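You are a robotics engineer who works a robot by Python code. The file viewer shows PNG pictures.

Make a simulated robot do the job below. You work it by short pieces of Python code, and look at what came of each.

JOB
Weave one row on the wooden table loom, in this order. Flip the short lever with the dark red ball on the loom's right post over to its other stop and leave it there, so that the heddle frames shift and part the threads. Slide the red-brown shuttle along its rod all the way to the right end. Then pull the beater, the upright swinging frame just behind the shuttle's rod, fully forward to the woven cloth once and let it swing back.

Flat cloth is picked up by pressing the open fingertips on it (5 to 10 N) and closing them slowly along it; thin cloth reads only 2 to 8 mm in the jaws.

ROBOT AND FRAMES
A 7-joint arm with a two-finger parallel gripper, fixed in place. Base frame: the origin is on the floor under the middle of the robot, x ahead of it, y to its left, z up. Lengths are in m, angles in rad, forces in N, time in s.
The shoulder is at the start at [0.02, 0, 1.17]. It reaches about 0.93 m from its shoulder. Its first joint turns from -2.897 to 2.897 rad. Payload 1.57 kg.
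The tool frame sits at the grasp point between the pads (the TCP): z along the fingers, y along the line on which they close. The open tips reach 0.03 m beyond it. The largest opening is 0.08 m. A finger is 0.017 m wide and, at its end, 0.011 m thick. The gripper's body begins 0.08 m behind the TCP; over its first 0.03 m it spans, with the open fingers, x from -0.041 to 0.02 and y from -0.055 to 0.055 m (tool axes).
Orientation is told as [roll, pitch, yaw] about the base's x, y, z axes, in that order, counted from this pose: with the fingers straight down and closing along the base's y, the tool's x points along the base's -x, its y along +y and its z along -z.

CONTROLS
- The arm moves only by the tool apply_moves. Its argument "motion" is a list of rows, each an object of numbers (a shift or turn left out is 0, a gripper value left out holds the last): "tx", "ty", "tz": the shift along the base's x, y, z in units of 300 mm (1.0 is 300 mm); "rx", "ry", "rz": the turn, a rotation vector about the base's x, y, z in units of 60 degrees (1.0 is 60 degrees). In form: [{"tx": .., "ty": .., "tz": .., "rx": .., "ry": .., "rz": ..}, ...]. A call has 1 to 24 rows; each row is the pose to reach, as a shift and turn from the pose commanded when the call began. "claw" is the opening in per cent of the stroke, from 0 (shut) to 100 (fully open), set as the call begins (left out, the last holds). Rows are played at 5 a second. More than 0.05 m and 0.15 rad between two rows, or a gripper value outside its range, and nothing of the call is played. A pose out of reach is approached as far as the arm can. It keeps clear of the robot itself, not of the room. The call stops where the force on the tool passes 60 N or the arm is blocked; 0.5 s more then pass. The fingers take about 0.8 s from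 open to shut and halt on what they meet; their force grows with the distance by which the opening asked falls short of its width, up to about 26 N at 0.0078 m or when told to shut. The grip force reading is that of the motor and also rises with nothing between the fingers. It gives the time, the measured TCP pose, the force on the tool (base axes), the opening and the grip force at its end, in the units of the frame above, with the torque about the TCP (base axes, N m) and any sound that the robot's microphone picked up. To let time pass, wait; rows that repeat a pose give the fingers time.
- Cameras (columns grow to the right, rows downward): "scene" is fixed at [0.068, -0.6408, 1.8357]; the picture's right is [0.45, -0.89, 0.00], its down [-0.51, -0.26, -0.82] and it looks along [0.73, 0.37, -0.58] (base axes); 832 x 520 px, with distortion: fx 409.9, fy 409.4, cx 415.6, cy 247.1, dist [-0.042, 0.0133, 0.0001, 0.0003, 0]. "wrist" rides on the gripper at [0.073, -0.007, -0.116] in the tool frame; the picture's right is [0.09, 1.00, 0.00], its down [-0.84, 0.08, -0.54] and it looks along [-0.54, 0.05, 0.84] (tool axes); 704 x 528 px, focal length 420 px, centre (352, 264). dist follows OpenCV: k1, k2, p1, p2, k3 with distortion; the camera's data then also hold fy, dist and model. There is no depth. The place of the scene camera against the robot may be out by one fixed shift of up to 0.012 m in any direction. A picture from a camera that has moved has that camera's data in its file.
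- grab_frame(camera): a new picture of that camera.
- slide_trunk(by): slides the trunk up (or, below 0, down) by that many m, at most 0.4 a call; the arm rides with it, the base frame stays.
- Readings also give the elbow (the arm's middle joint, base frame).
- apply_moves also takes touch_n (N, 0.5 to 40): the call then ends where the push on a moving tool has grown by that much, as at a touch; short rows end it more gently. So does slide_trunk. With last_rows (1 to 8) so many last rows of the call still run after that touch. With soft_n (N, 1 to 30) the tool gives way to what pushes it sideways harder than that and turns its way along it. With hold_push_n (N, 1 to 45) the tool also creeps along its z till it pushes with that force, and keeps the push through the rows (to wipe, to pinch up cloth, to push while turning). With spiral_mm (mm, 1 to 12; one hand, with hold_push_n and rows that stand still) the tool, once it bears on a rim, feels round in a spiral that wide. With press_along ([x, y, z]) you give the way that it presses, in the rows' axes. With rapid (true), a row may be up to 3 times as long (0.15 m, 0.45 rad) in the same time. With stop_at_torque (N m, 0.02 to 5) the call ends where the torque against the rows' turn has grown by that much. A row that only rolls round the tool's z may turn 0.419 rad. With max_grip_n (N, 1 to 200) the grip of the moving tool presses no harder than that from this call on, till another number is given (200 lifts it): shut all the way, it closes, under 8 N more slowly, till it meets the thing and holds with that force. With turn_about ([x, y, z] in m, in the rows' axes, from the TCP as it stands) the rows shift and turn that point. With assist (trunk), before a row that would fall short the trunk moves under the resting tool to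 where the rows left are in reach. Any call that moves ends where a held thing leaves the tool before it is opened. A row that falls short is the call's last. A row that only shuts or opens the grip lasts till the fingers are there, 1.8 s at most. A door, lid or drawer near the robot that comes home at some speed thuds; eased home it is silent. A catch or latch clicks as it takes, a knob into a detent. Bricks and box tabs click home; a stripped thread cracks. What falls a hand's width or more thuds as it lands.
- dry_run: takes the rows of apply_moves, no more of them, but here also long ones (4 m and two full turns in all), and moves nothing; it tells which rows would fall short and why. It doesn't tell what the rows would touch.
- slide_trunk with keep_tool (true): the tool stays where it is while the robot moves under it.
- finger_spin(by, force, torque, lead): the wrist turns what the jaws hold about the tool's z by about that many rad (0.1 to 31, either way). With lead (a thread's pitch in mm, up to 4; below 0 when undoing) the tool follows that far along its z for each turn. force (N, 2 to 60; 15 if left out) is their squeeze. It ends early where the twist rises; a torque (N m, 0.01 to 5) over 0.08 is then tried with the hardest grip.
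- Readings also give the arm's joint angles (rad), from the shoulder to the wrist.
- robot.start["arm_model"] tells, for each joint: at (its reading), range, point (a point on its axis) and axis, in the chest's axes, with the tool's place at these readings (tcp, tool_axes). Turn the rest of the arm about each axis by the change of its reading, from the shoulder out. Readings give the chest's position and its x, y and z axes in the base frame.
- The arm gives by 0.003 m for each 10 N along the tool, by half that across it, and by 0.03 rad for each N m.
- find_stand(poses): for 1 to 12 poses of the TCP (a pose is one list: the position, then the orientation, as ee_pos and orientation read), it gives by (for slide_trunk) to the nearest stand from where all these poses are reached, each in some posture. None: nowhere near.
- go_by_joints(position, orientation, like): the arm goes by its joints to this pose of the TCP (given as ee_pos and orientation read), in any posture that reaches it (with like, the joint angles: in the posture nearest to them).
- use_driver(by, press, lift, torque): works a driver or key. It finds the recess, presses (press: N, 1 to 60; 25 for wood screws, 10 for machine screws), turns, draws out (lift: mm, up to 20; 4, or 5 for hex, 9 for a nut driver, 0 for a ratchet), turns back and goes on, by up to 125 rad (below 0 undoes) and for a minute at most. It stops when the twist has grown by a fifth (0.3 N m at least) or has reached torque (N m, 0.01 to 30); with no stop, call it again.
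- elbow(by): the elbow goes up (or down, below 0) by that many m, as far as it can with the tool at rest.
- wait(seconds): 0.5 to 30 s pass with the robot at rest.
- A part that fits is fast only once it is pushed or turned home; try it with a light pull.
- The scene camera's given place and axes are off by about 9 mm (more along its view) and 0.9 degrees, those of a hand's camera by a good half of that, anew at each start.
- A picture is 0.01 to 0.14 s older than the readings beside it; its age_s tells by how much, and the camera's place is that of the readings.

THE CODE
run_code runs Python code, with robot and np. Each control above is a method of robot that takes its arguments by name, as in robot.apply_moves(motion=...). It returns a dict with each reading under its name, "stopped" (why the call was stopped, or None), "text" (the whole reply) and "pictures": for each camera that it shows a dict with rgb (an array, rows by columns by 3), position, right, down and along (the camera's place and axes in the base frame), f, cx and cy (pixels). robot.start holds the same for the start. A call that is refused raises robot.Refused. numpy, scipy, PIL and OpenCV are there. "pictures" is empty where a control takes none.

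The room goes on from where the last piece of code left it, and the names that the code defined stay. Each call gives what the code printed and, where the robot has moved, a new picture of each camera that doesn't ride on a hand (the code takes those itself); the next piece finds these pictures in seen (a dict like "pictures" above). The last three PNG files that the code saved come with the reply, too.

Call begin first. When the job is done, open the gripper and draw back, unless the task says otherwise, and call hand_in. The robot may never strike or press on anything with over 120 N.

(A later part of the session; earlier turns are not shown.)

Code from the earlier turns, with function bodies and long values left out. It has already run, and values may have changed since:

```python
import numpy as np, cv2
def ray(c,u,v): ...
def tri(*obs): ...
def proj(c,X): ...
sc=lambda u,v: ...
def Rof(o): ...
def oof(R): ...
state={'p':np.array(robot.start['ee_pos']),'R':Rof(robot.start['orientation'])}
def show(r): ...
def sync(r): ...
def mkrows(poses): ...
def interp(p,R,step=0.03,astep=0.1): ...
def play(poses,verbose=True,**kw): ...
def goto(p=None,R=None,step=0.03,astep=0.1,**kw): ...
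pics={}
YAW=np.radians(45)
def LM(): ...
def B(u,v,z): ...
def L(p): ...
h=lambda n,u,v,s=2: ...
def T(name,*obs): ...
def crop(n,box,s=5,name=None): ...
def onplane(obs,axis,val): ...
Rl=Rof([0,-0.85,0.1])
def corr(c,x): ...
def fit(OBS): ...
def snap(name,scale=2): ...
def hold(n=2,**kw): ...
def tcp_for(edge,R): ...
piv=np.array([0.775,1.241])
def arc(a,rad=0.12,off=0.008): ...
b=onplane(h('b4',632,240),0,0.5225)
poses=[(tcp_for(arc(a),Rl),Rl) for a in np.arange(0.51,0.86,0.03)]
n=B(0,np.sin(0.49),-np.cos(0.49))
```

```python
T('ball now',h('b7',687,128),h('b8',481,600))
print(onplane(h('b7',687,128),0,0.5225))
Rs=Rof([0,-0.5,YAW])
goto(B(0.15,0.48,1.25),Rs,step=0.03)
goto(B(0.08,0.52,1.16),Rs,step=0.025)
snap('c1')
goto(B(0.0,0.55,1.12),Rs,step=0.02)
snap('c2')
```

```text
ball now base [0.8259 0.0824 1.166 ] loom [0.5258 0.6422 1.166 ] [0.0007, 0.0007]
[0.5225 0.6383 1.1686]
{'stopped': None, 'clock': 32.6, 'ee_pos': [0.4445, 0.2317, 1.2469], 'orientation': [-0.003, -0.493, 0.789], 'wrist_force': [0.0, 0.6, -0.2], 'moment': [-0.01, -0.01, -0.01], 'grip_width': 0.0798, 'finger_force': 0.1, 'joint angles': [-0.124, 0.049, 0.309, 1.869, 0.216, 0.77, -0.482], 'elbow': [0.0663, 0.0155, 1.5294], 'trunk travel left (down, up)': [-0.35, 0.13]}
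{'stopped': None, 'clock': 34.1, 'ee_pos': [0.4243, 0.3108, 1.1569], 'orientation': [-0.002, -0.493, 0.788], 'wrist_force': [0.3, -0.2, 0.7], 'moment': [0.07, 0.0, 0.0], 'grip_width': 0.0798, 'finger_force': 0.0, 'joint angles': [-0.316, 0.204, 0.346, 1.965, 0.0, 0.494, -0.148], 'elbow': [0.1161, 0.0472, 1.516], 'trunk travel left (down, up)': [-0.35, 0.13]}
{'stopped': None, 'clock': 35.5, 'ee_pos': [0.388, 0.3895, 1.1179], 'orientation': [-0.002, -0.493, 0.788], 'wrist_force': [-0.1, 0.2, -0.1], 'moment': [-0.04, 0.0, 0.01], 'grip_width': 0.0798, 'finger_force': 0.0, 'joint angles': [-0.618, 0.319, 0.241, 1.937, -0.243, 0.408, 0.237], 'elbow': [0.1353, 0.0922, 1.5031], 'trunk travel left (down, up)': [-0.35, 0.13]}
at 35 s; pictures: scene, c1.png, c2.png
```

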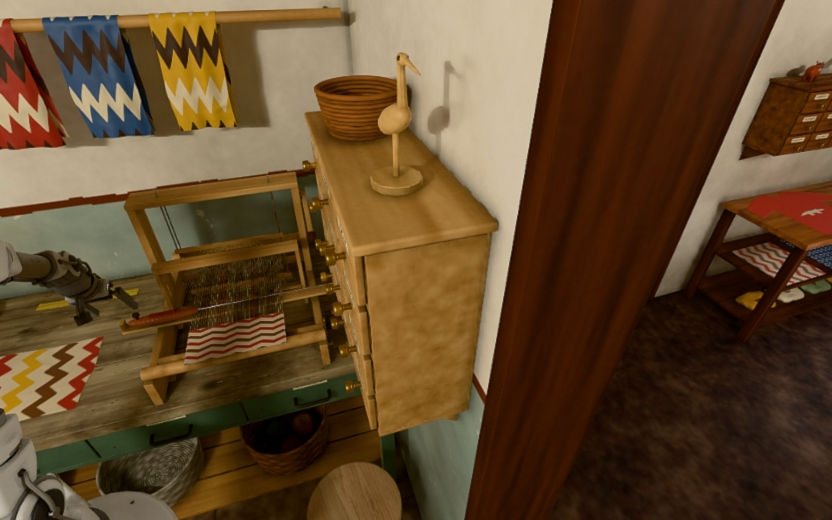

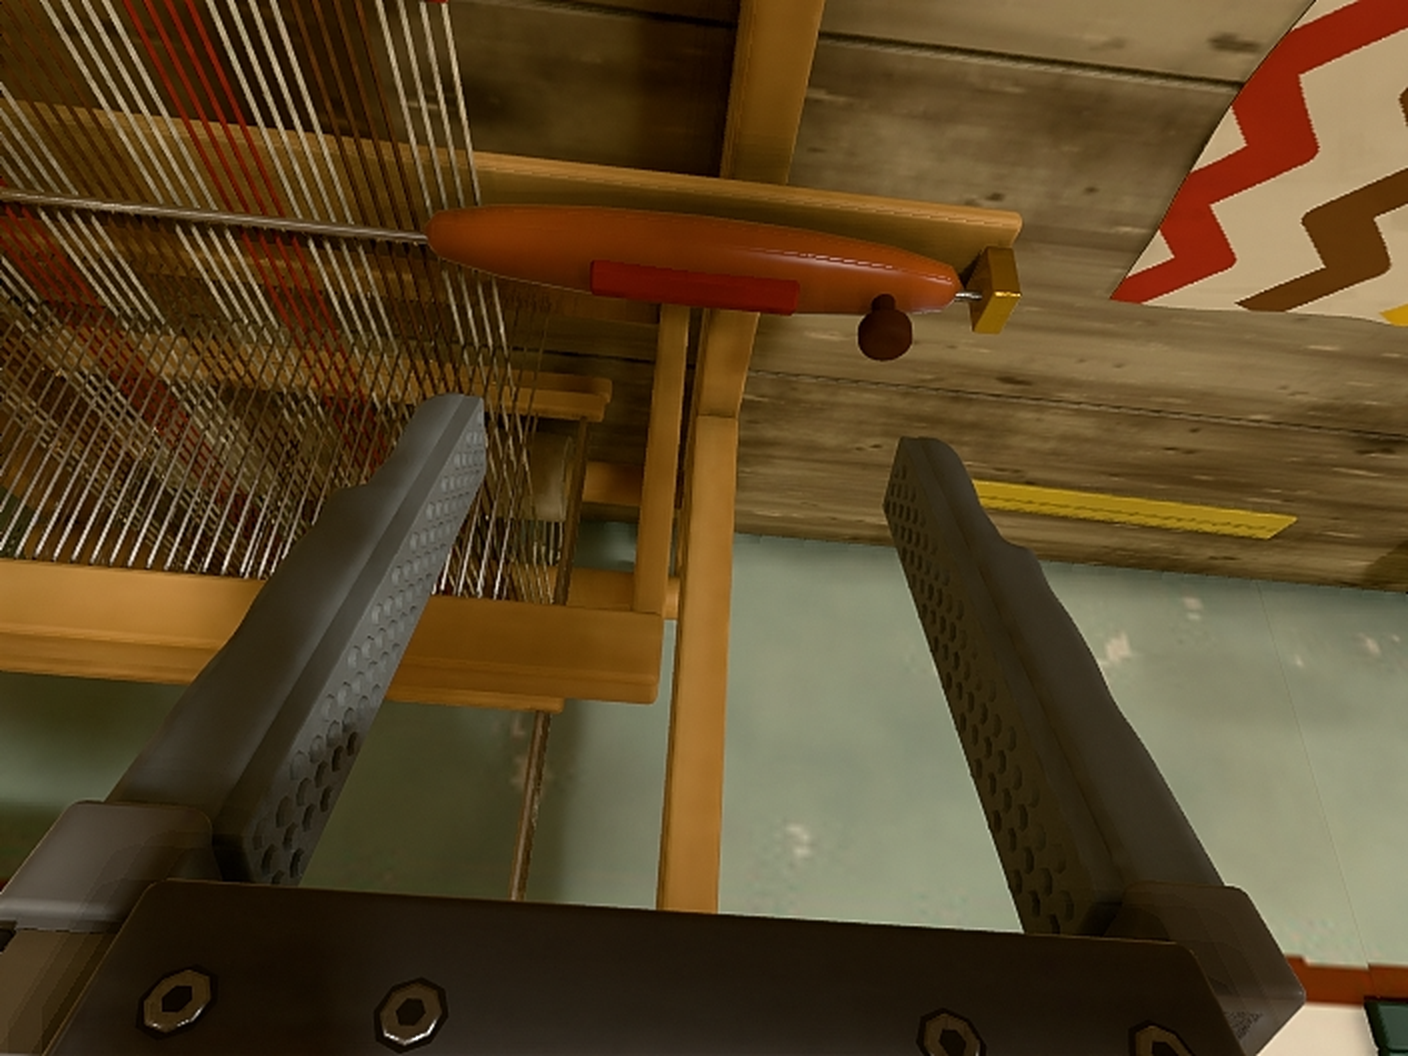

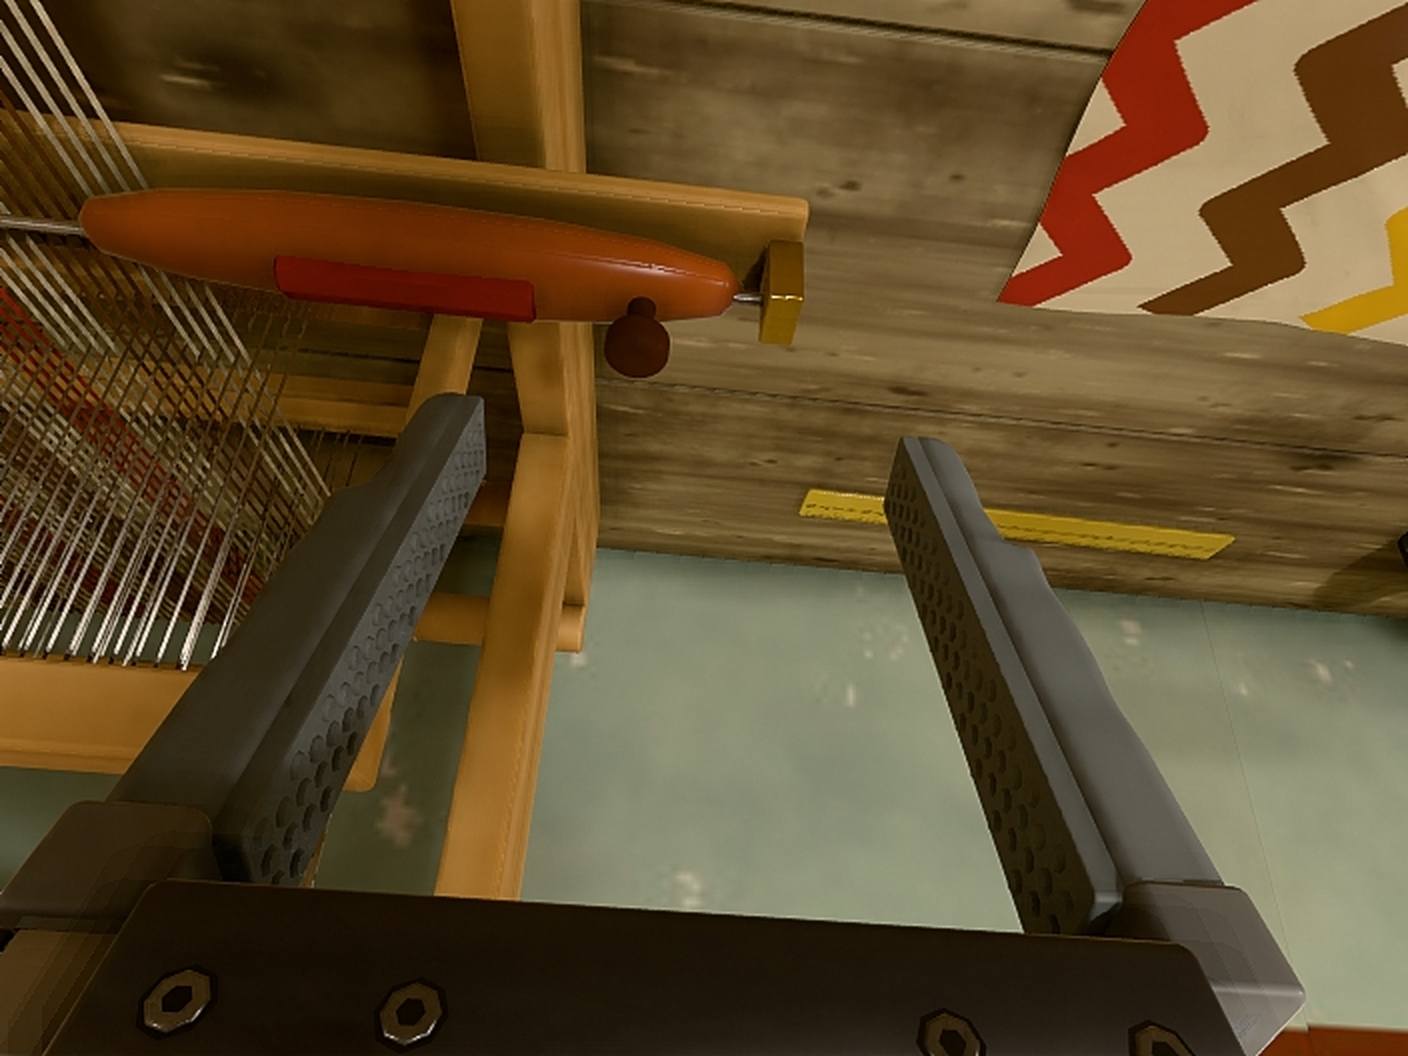

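```python
knob=T('knob',h('c1',885,334),h('c2',637,345),h('a3',1321,202),h('w0',1017,271))
knob=T('knob',h('c1',885,334),h('c2',637,345))
print('dia',np.linalg.norm(knob-pics['c2']['position'])*32.5/419.6)
T('stem base',h('c1',884,300),h('c2',642,304))
T('tail',h('c1',960,295),h('c2',737,296))
T('tip',h('c1',427,238),h('c2',81,227))
T('block top front inner',h('c1',994,293),h('c2',771,296))
T('bobbin end',h('c1',797,297),h('c2',534,301))
T('beater L top front',h('c1',657,685),h('a3',1259,388),h('b8',1384,492))
T('beater L bot front',h('c1',660,615),h('a3',1243,367),h('b8',1362,457))
Rs=Rof([0,-0.5,YAW])
k=L(knob)
ps=[(B(k[0]+du,k[1],k[2])-0.024*Rs[:,2],Rs) for du in np.arange(0,0.43,0.03)]
print(robot.dry_run(motion=mkrows(ps))['text'])
```

```text
knob base [0.4392 0.4157 1.0298] loom [0.0166 0.6045 1.0298] [0.001, 0.0008, 0.0008, 0.0005]
knob base [0.441  0.4172 1.0273] loom [0.0168 0.6069 1.0273] [0.0005, 0.0005]
dia 0.018730493855248602
stem base base [0.4402 0.4166 1.0129] loom [0.0167 0.6058 1.0129] [0.0004, 0.0004]
tail base [0.4201 0.435  1.0076] loom [-0.0105  0.6047  1.0076] [0.0007, 0.0007]
tip base [0.5527 0.3043 1.0052] loom [0.1757 0.606  1.0052] [0.0007, 0.0007]
block top front inner base [0.409  0.4366 1.0124] loom [-0.0195  0.5979  1.0124] [0.0004, 0.0004]
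bobbin end base [0.4622 0.3953 1.0152] loom [0.0473 0.6063 1.0152] [0.0004, 0.0004]
beater L top front base [0.5232 0.4032 1.1416] loom [0.0848 0.6551 1.1416] [0.0006, 0.0013, 0.0014]
beater L bot front base [0.5234 0.4038 1.1182] loom [0.0846 0.6556 1.1182] [0.001, 0.0011, 0.0012]
every row is in reach
at 35 s; pictures: scene
```

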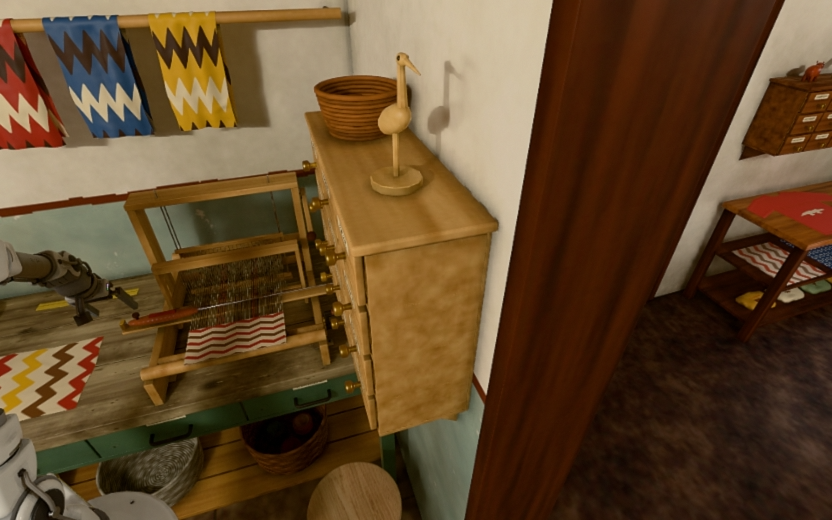

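```python
r=robot.slide_trunk(by=-0.08,keep_tool=True); show(r); sync(r)
Rs=Rof([0,-0.5,0.72])
knob=B(0.0167,0.605,1.029)
g=knob-0.025*Rs[:,2]
goto(g-0.035*Rs[:,2],Rs,step=0.015,claw=48)
hold(2)
snap('c3')
print(proj(pics['c3'],knob)*2+.5)
```

```text
{'stopped': None, 'clock': 37.4, 'ee_pos': [0.3883, 0.3892, 1.1187], 'orientation': [-0.001, -0.496, 0.789], 'wrist_force': [-0.4, -0.5, 0.4], 'moment': [0.01, 0.02, -0.03], 'grip_width': 0.0798, 'finger_force': 0.0, 'joint angles': [-0.572, 0.216, 0.286, 1.819, -0.147, 0.625, 0.147], 'elbow': [0.1078, 0.0662, 1.431], 'trunk travel left (down, up)': [-0.27, 0.21]}
{'stopped': None, 'clock': 38.6, 'ee_pos': [0.4193, 0.3952, 1.0812], 'orientation': [-0.001, -0.499, 0.72], 'wrist_force': [-0.3, 0.6, -0.6], 'moment': [0.02, 0.02, -0.01], 'grip_width': 0.0381, 'finger_force': 0.0, 'joint angles': [-0.609, 0.323, 0.229, 1.787, -0.225, 0.553, 0.255], 'elbow': [0.1348, 0.0924, 1.4211], 'trunk travel left (down, up)': [-0.27, 0.21]}
{'stopped': None, 'clock': 39.0, 'ee_pos': [0.4193, 0.3952, 1.0812], 'orientation': [-0.003, -0.499, 0.72], 'wrist_force': [-0.2, 0.0, 0.0], 'moment': [-0.02, 0.02, -0.05], 'grip_width': 0.0381, 'finger_force': 0.0, 'joint angles': [-0.609, 0.321, 0.229, 1.787, -0.227, 0.552, 0.255], 'elbow': [0.1348, 0.0924, 1.4211], 'trunk travel left (down, up)': [-0.27, 0.21]}
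[705.9587 400.5732]
at 39 s; pictures: scene, c3.png
```

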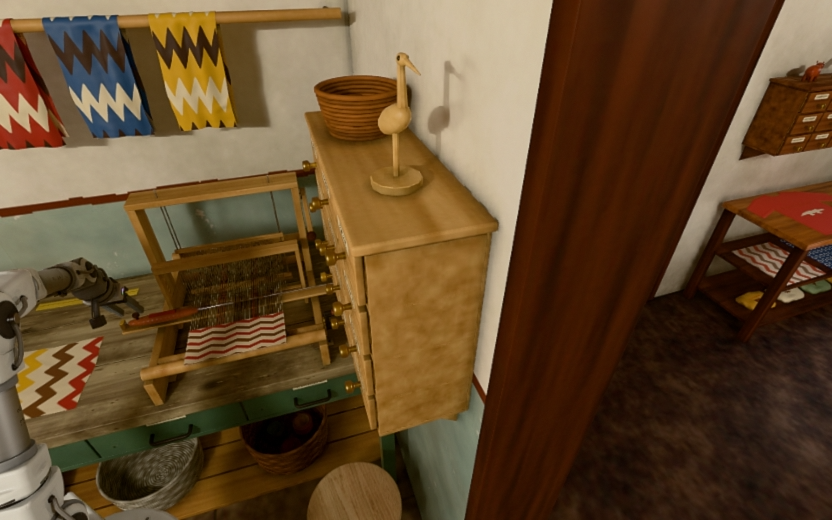

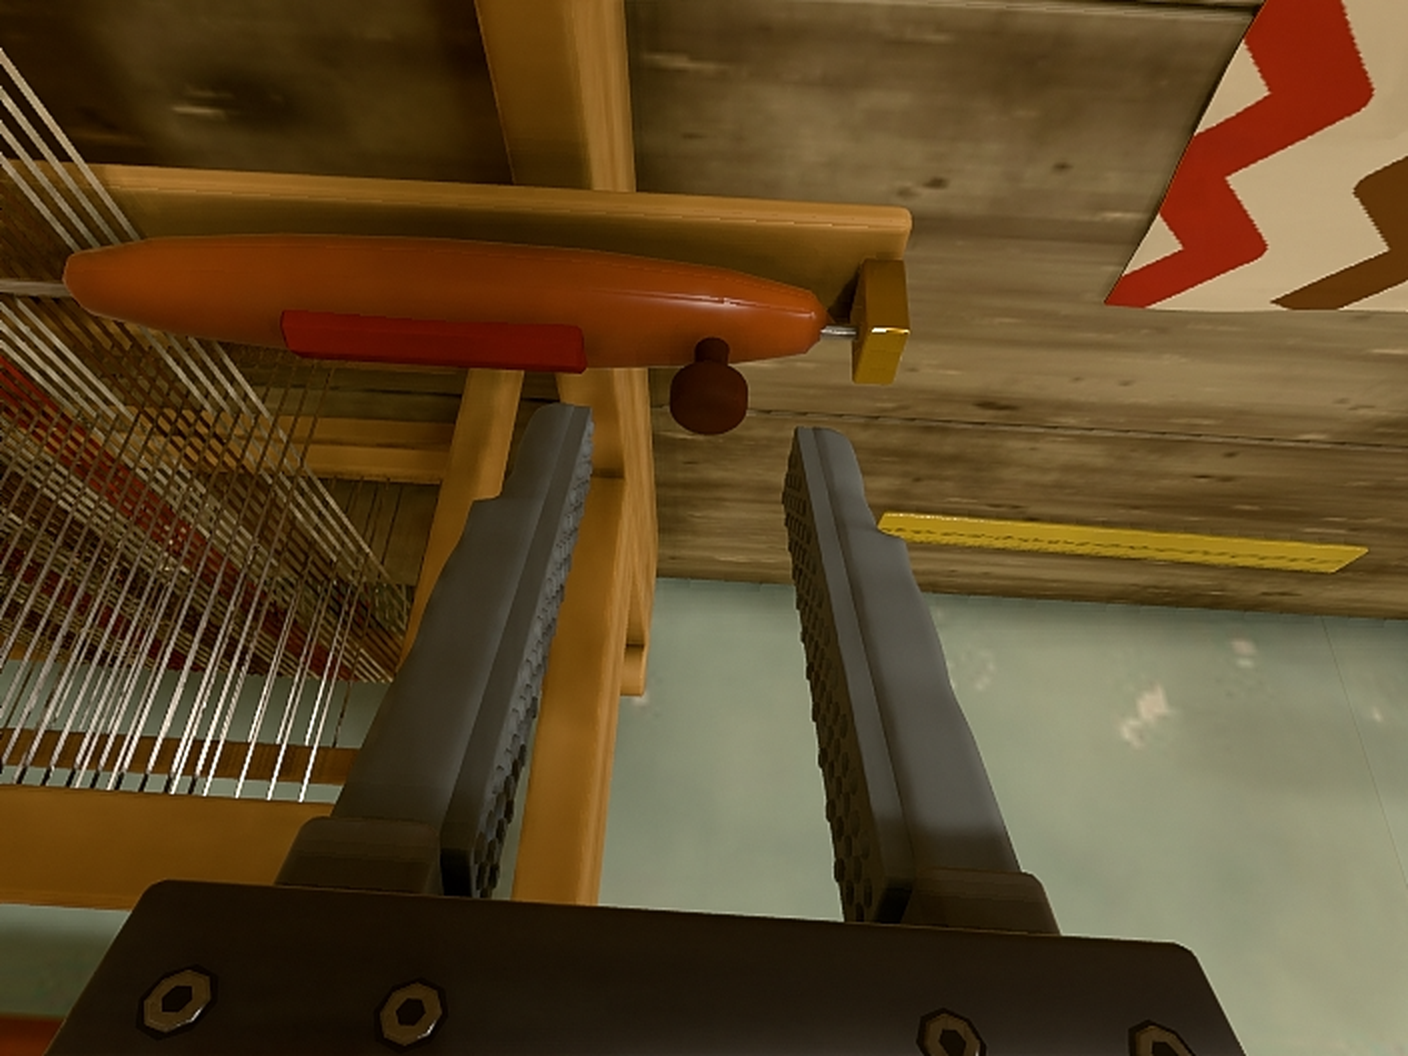

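```python
g=knob-0.025*Rs[:,2]+0.0035*Rs[:,1]
goto(g,Rs,step=0.006,touch_n=3)
snap('c4')
r=hold(8,claw=0,max_grip_n=10)
snap('c5')
```

```text
{'stopped': None, 'clock': 40.8, 'ee_pos': [0.4272, 0.4094, 1.0485], 'orientation': [-0.003, -0.499, 0.72], 'wrist_force': [0.7, -0.3, 0.8], 'moment': [0.04, 0.0, 0.03], 'grip_width': 0.0381, 'finger_force': 0.0, 'joint angles': [-0.648, 0.4, 0.199, 1.773, -0.269, 0.49, 0.302], 'elbow': [0.1511, 0.1085, 1.4074], 'trunk travel left (down, up)': [-0.27, 0.21]}
{'stopped': None, 'clock': 43.5, 'ee_pos': [0.4273, 0.4083, 1.0493], 'orientation': [-0.001, -0.502, 0.711], 'wrist_force': [3.3, -1.7, 0.2], 'moment': [0.02, -0.03, -0.01], 'grip_width': 0.0173, 'finger_force': 10.1, 'joint angles': [-0.648, 0.398, 0.197, 1.773, -0.269, 0.49, 0.305], 'elbow': [0.1522, 0.1094, 1.4086], 'trunk travel left (down, up)': [-0.27, 0.21]}
at 44 s; pictures: scene, c4.png, c5.png
```

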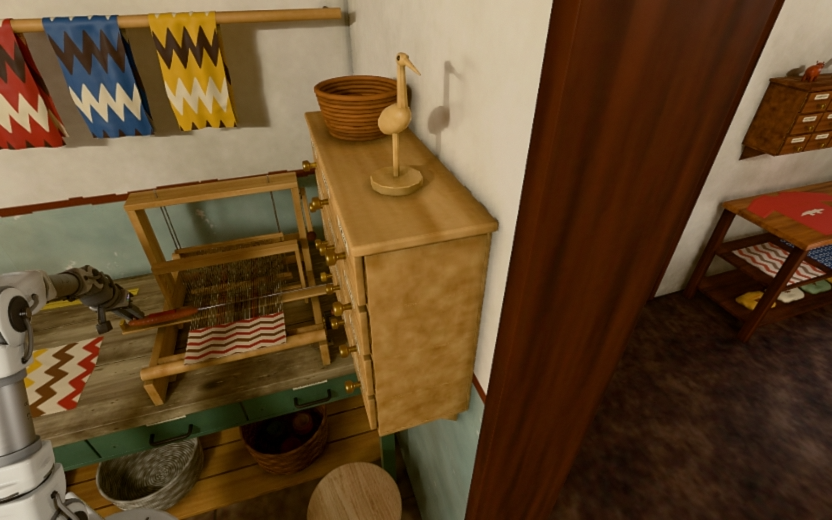

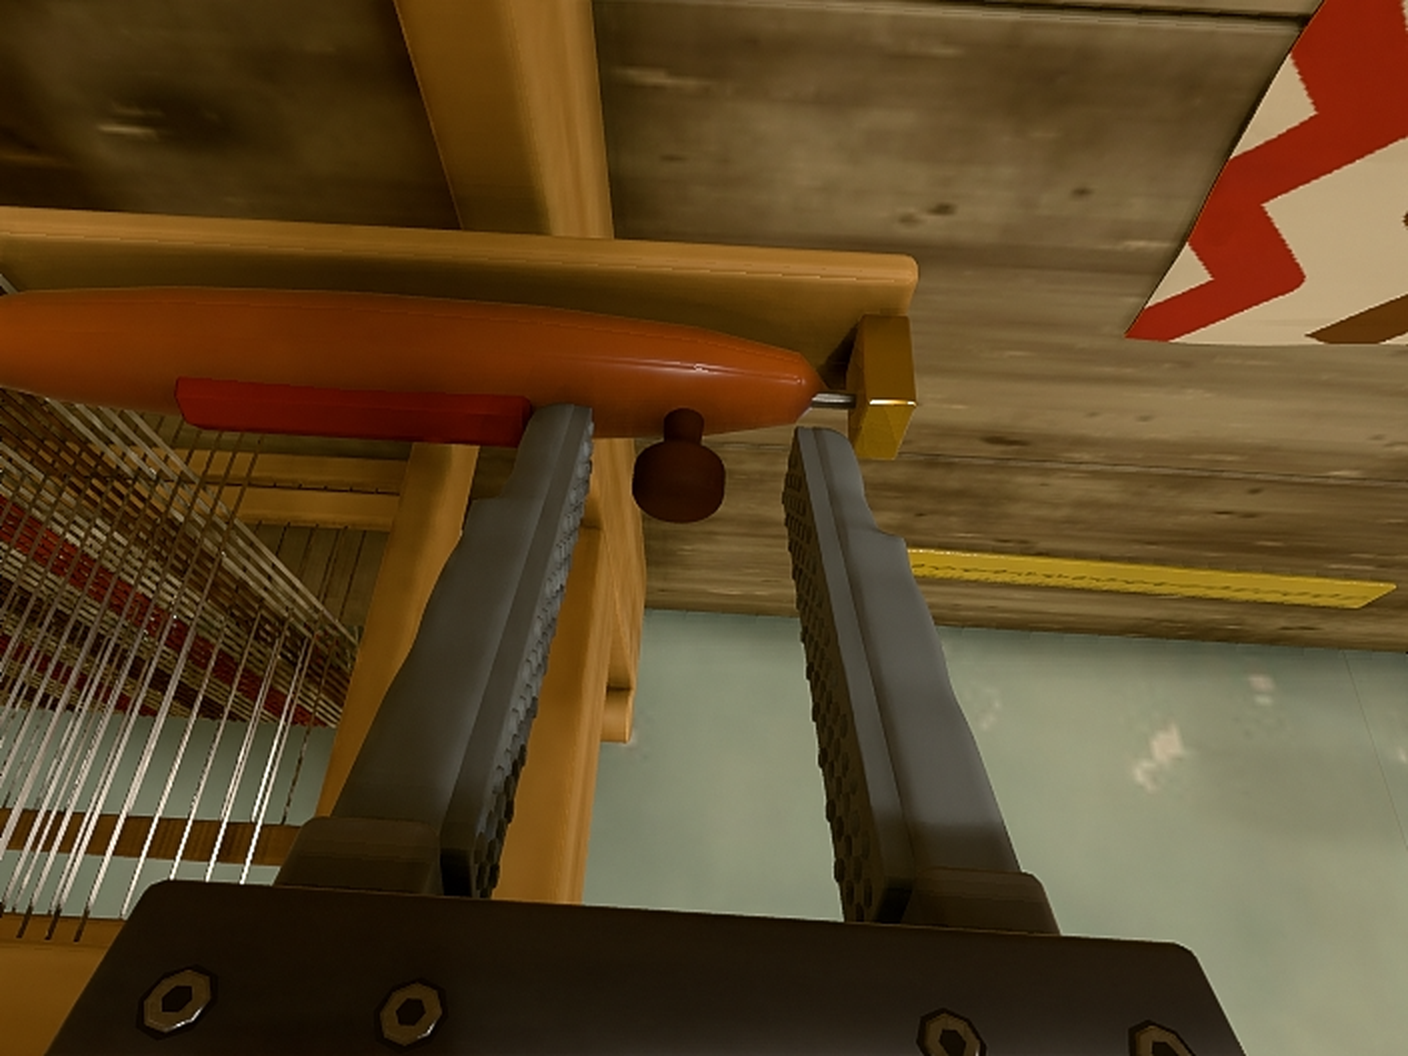

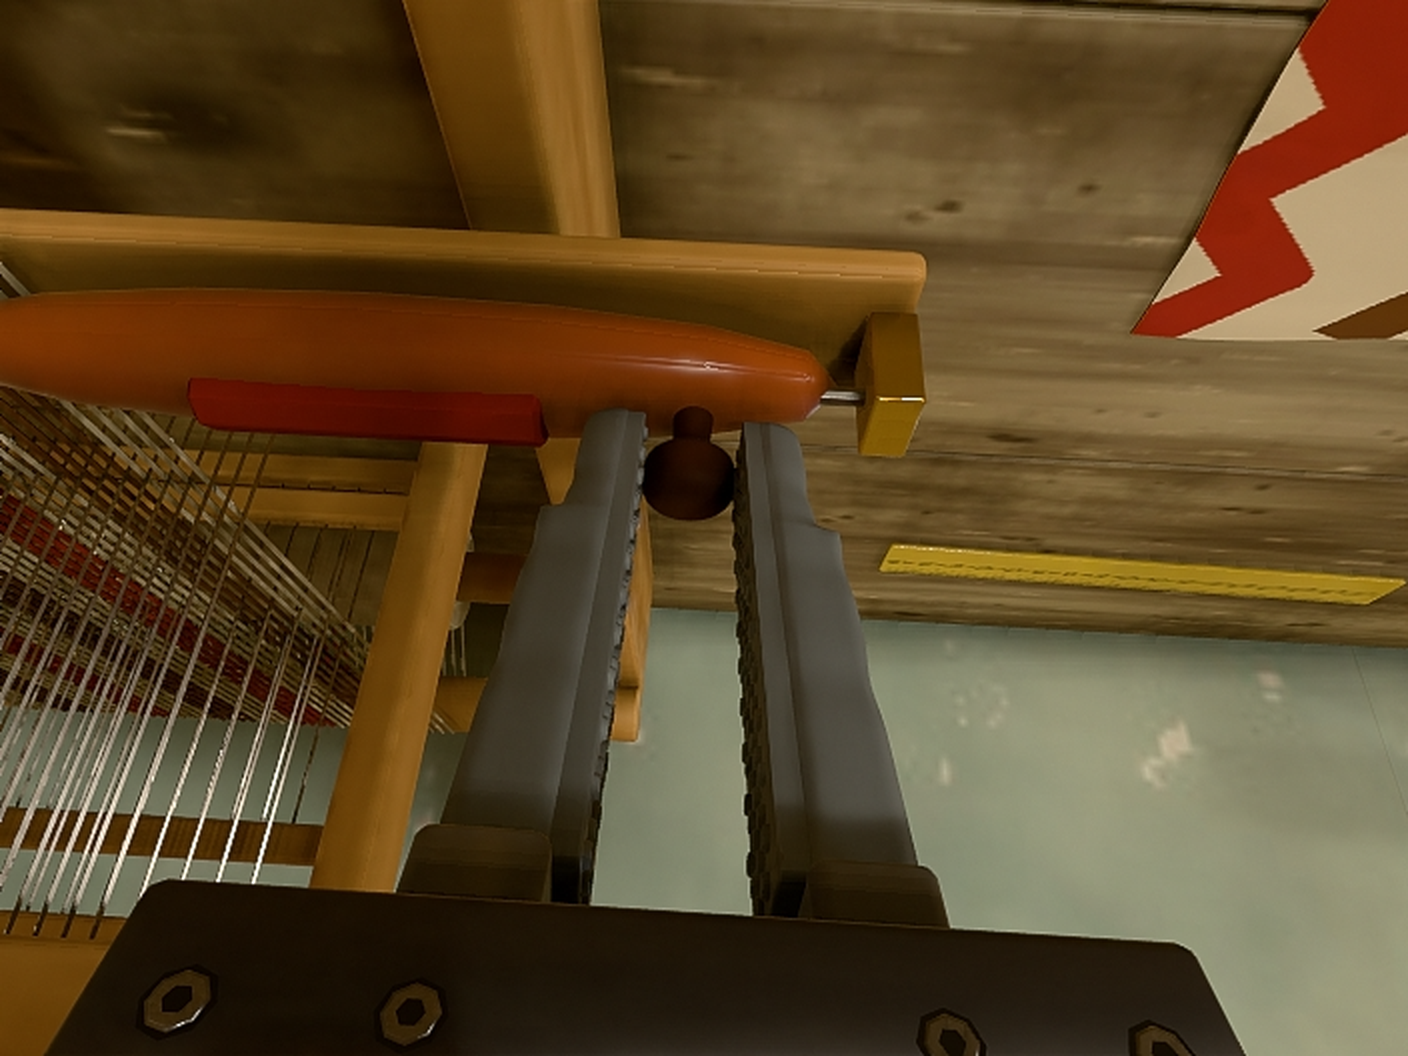

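```python
U=B(1,0,0)
p_g=state['p'].copy()
for du in (0.04,0.12,0.20):
    r=goto(p_g+U*du,Rs,step=0.008,touch_n=10)
    print(L(r['ee_pos']),L(r['wrist_force']))
    if r['stopped']: break
snap('c6')
```

```text
{'stopped': None, 'clock': 45.6, 'ee_pos': [0.4557, 0.3811, 1.0491], 'orientation': [-0.001, -0.495, 0.712], 'wrist_force': [-3.0, -3.9, 0.4], 'moment': [-0.06, 0.09, 0.01], 'grip_width': 0.0173, 'finger_force': 9.9, 'joint angles': [-0.529, 0.407, 0.241, 1.765, -0.213, 0.494, 0.176], 'elbow': [0.1632, 0.0965, 1.4069], 'trunk travel left (down, up)': [-0.27, 0.21]}
[0.0528 0.5917 1.0491] [ 0.6364 -4.879   0.4   ]
{'stopped': None, 'clock': 49.2, 'ee_pos': [0.5122, 0.3248, 1.0498], 'orientation': [-0.001, -0.498, 0.714], 'wrist_force': [-2.9, -2.3, 2.5], 'moment': [-0.04, 0.06, -0.01], 'grip_width': 0.0173, 'finger_force': 9.9, 'joint angles': [-0.314, 0.442, 0.312, 1.721, -0.127, 0.506, -0.052], 'elbow': [0.1894, 0.0667, 1.402], 'trunk travel left (down, up)': [-0.27, 0.21]}
[0.1325 0.5918 1.0498] [-0.4243 -3.677   2.5   ]
{'stopped': None, 'clock': 52.8, 'ee_pos': [0.5691, 0.2682, 1.0485], 'orientation': [0.002, -0.503, 0.716], 'wrist_force': [-0.3, -1.1, 0.6], 'moment': [0.0, 0.07, 0.02], 'grip_width': 0.0173, 'finger_force': 10.2, 'joint angles': [-0.126, 0.51, 0.374, 1.627, -0.065, 0.552, -0.258], 'elbow': [0.2215, 0.0391, 1.3883], 'trunk travel left (down, up)': [-0.27, 0.21]}
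[0.2128 0.5921 1.0485] [ 0.5657 -0.9899  0.6   ]
at 53 s; pictures: scene, c6.png
```

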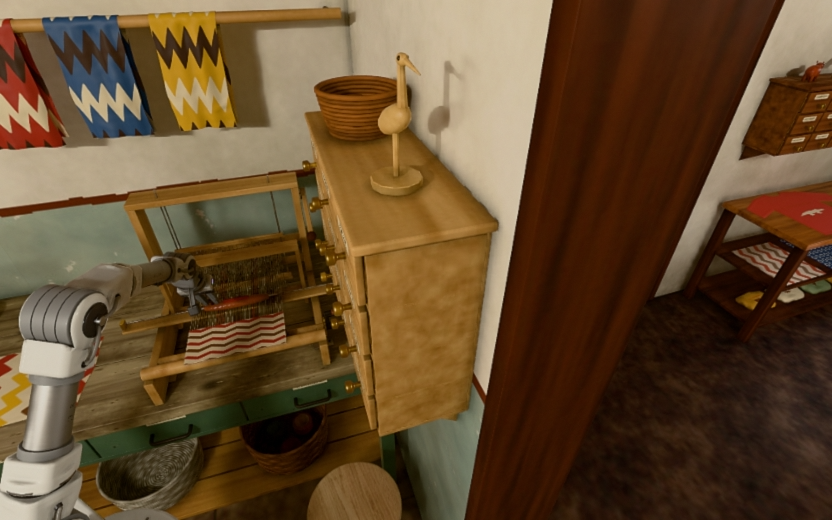

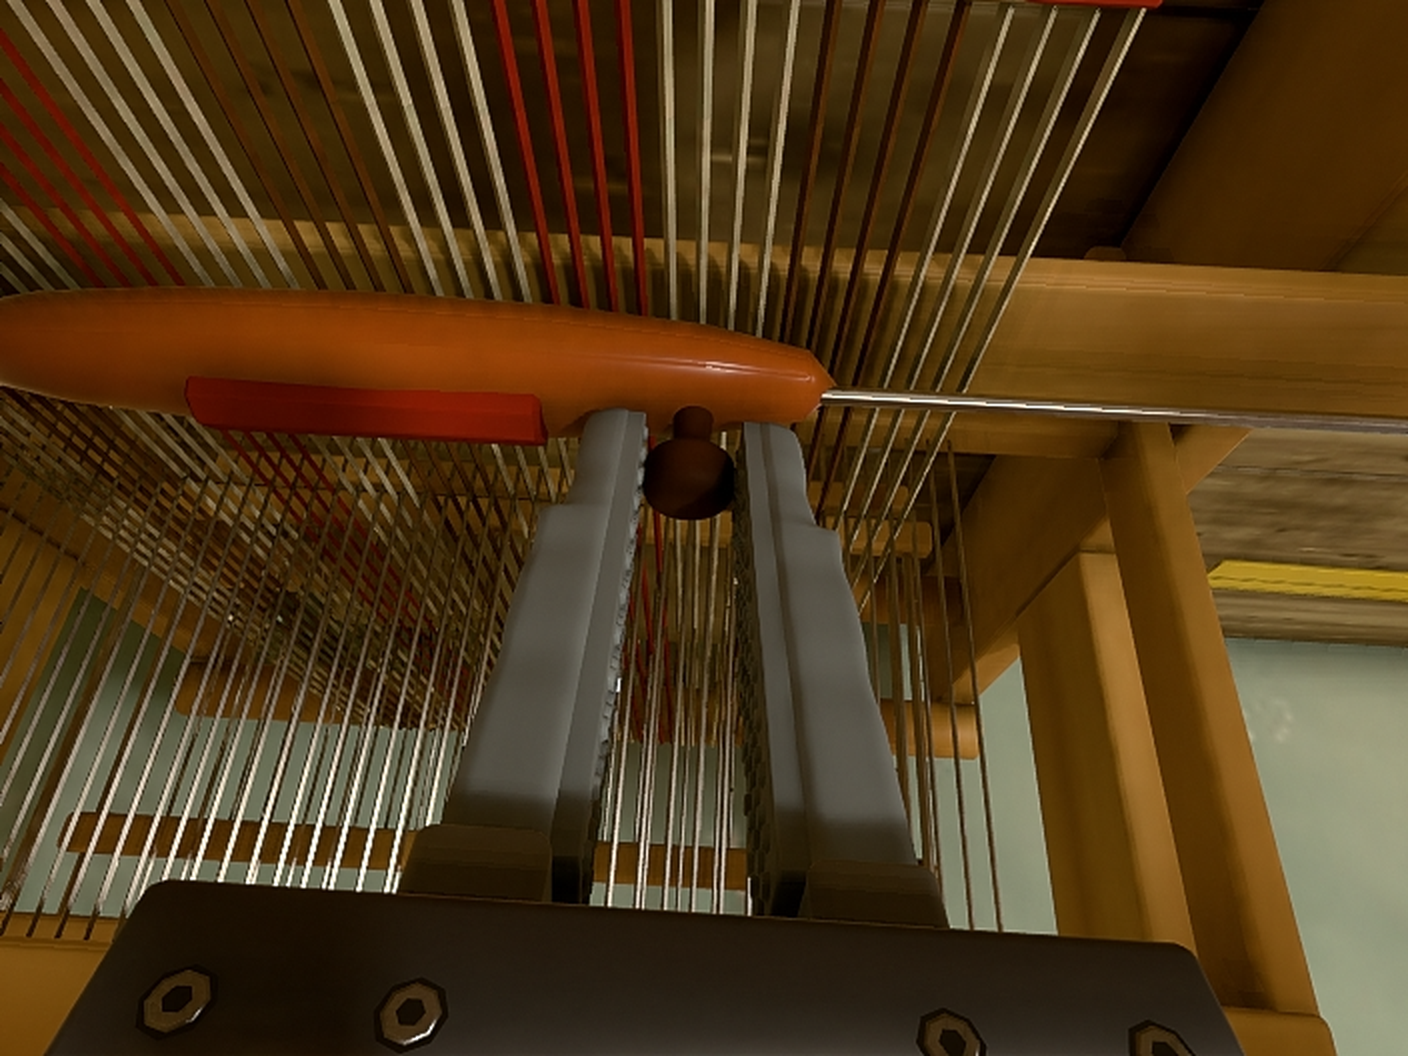

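```python
for du in (0.28,0.355):
    r=goto(p_g+U*du,Rs,step=0.008,touch_n=10)
    print(L(r['ee_pos']),L(r['wrist_force']))
    if r['stopped']: break
snap('c7')
```

```text
{'stopped': None, 'clock': 56.4, 'ee_pos': [0.6249, 0.212, 1.05], 'orientation': [-0.001, -0.503, 0.715], 'wrist_force': [-1.6, -1.8, -0.3], 'moment': [0.04, 0.03, 0.04], 'grip_width': 0.0173, 'finger_force': 10.3, 'joint angles': [0.01, 0.607, 0.407, 1.473, -0.037, 0.639, -0.415], 'elbow': [0.2503, 0.0126, 1.3666], 'trunk travel left (down, up)': [-0.27, 0.21]}
[0.292  0.5918 1.05  ] [ 0.1414 -2.4042 -0.3   ]
{'stopped': None, 'clock': 59.9, 'ee_pos': [0.678, 0.1591, 1.049], 'orientation': [-0.001, -0.502, 0.714], 'wrist_force': [-1.9, -1.5, -0.1], 'moment': [-0.02, 0.06, 0.02], 'grip_width': 0.0173, 'finger_force': 10.0, 'joint angles': [0.094, 0.726, 0.419, 1.272, -0.028, 0.75, -0.532], 'elbow': [0.2826, -0.0132, 1.3378], 'trunk travel left (down, up)': [-0.27, 0.21]}
[0.3669 0.5919 1.049 ] [-0.2828 -2.4042 -0.1   ]
at 60 s; pictures: scene, c7.png
```

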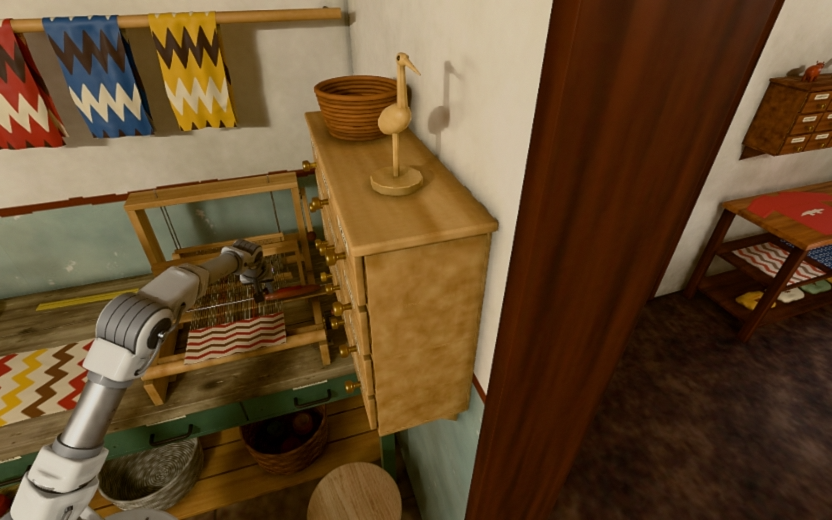

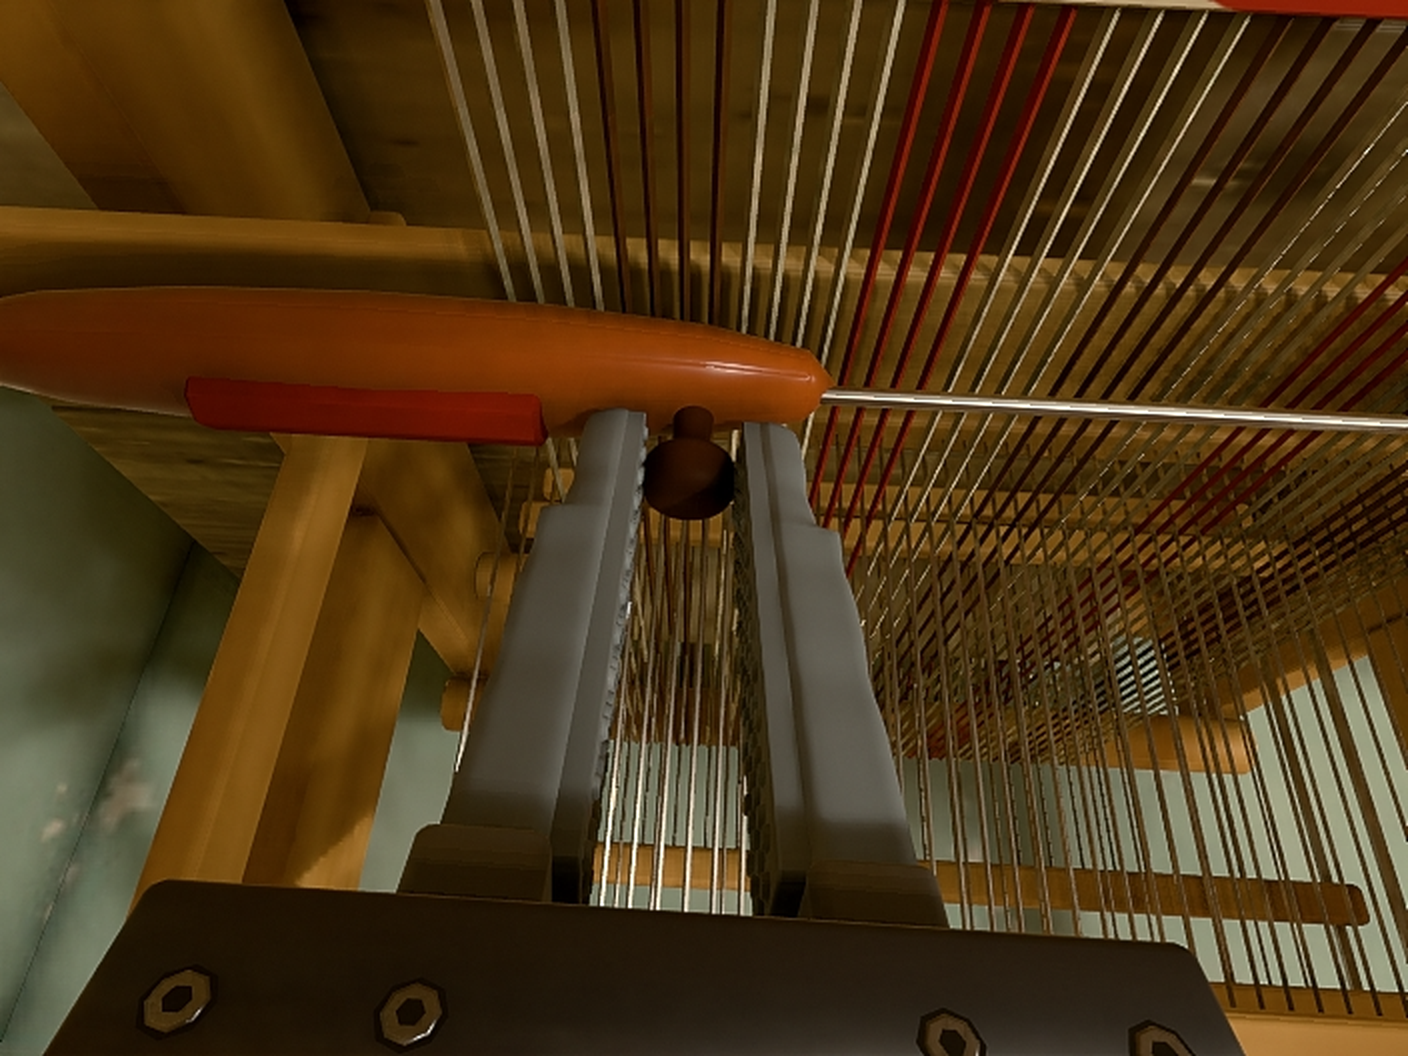

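```python
r=goto(p_g+U*0.42,Rs,step=0.003,touch_n=6)
print(L(r['ee_pos']),L(r['wrist_force']), (np.array(r['ee_pos'])-p_g)@U)
snap('c8')
```

```text
TEXT: clock: 64.1
ee_pos: [0.7114, 0.1257, 1.049]
orientation: [0.002, -0.504, 0.714]
wrist_force: [-0.3, -0.1, -1.4]
moment: [0.02, 0.05, 0.06]
grip_width: 0.0173
finger_force: 10.0
joint angles: [0.127, 0.817, 0.421, 1.107, -0.028, 0.84, -0.597]
elbow: [0.3041, -0.0194, 1.314]
joints allow a turn about the tool's z of: [4.014, -2.793]
trunk travel left (down, up): [-0.27, 0.21]
chest position: [0.0002, -0.0001, 1.0903]
chest axes: [[1.0, 0.0, 0.0], [0.0, 1.0, 0.0], [0.0, 0.0, 1.0]]
stopped in row 18: the force on the tool changed by as much as was asked; the commanded pose now lies on the row's line, as far along as the tool got
[0.4142 0.5919 1.049 ] [-0.1414 -0.2828 -1.4   ] 0.4017282399248942
at 64 s; pictures: scene, c8.png
```

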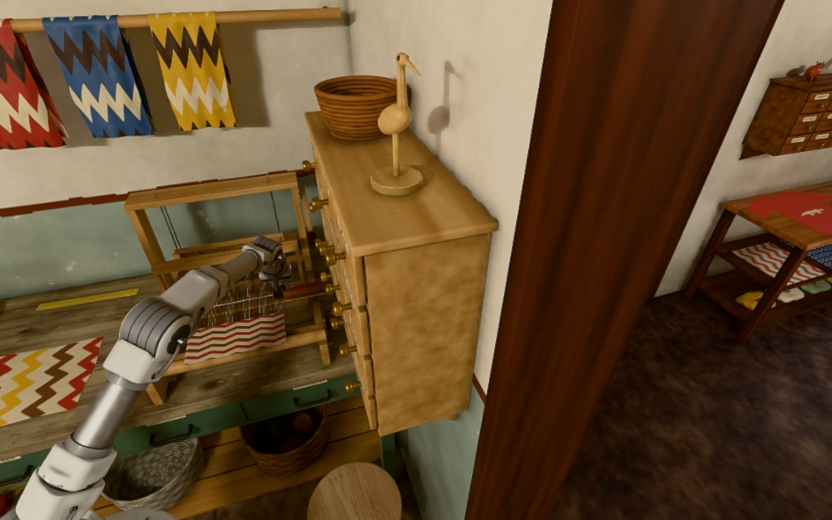

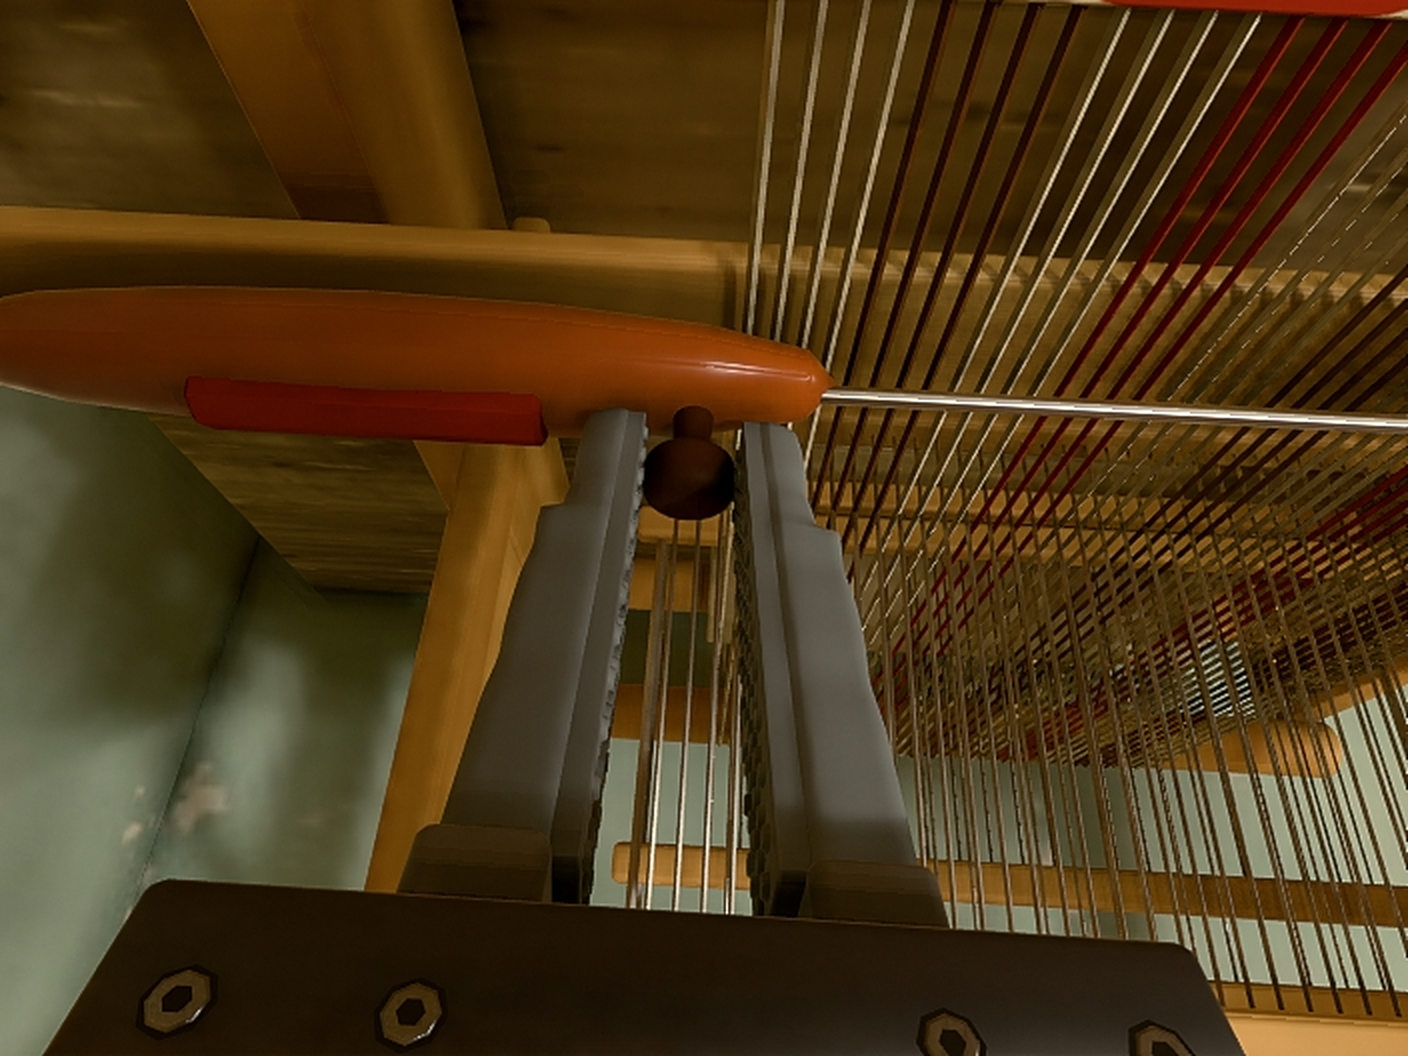

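```python
state['R']=Rs
for i in range(3):
    r=play([(state['p']+U*0.001,Rs)]*4,verbose=False)
    print(L(r['ee_pos']),L(r['wrist_force']),r['moment'])
    if L(r['wrist_force'])[0]<-4: break
hold(5,claw=45)
goto(state['p']-0.05*Rs[:,2],Rs,step=0.012)
goto(B(0.38,0.50,1.20),Rof([0,-0.35,0.5]),step=0.02,claw=100)
snap('d1')
```

```text
[0.4142 0.5921 1.049 ] [-3.4648 -1.6263  0.1   ] [0.01, 0.06, 0.04]
[0.4142 0.5921 1.049 ] [-4.5255 -1.5556  0.3   ] [-0.02, 0.08, 0.0]
{'stopped': None, 'clock': 67.7, 'ee_pos': [0.7115, 0.1258, 1.049], 'orientation': [0.005, -0.499, 0.716], 'wrist_force': [0.6, 0.3, -1.1], 'moment': [0.0, 0.02, 0.01], 'grip_width': 0.0362, 'finger_force': 0.1, 'joint angles': [0.126, 0.82, 0.419, 1.1, -0.03, 0.848, -0.597], 'elbow': [0.3042, -0.0204, 1.3133], 'trunk travel left (down, up)': [-0.27, 0.21]}
{'stopped': None, 'clock': 69.1, 'ee_pos': [0.6942, 0.1076, 1.0934], 'orientation': [0.003, -0.499, 0.716], 'wrist_force': [-0.8, 0.3, 0.3], 'moment': [-0.02, 0.01, 0.0], 'grip_width': 0.0362, 'finger_force': 0.0, 'joint angles': [0.173, 0.73, 0.438, 1.133, -0.005, 0.909, -0.611], 'elbow': [0.284, -0.0311, 1.3367], 'trunk travel left (down, up)': [-0.27, 0.21]}
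{'stopped': None, 'clock': 71.0, 'ee_pos': [0.6205, 0.087, 1.2009], 'orientation': [-0.003, -0.355, 0.498], 'wrist_force': [-0.4, 0.3, 0.4], 'moment': [-0.01, -0.01, -0.01], 'grip_width': 0.0796, 'finger_force': 0.0, 'joint angles': [0.113, 0.482, 0.339, 1.161, -0.047, 1.185, -0.323], 'elbow': [0.2167, -0.0097, 1.3941], 'trunk travel left (down, up)': [-0.27, 0.21]}
at 71 s; pictures: scene, d1.png
```

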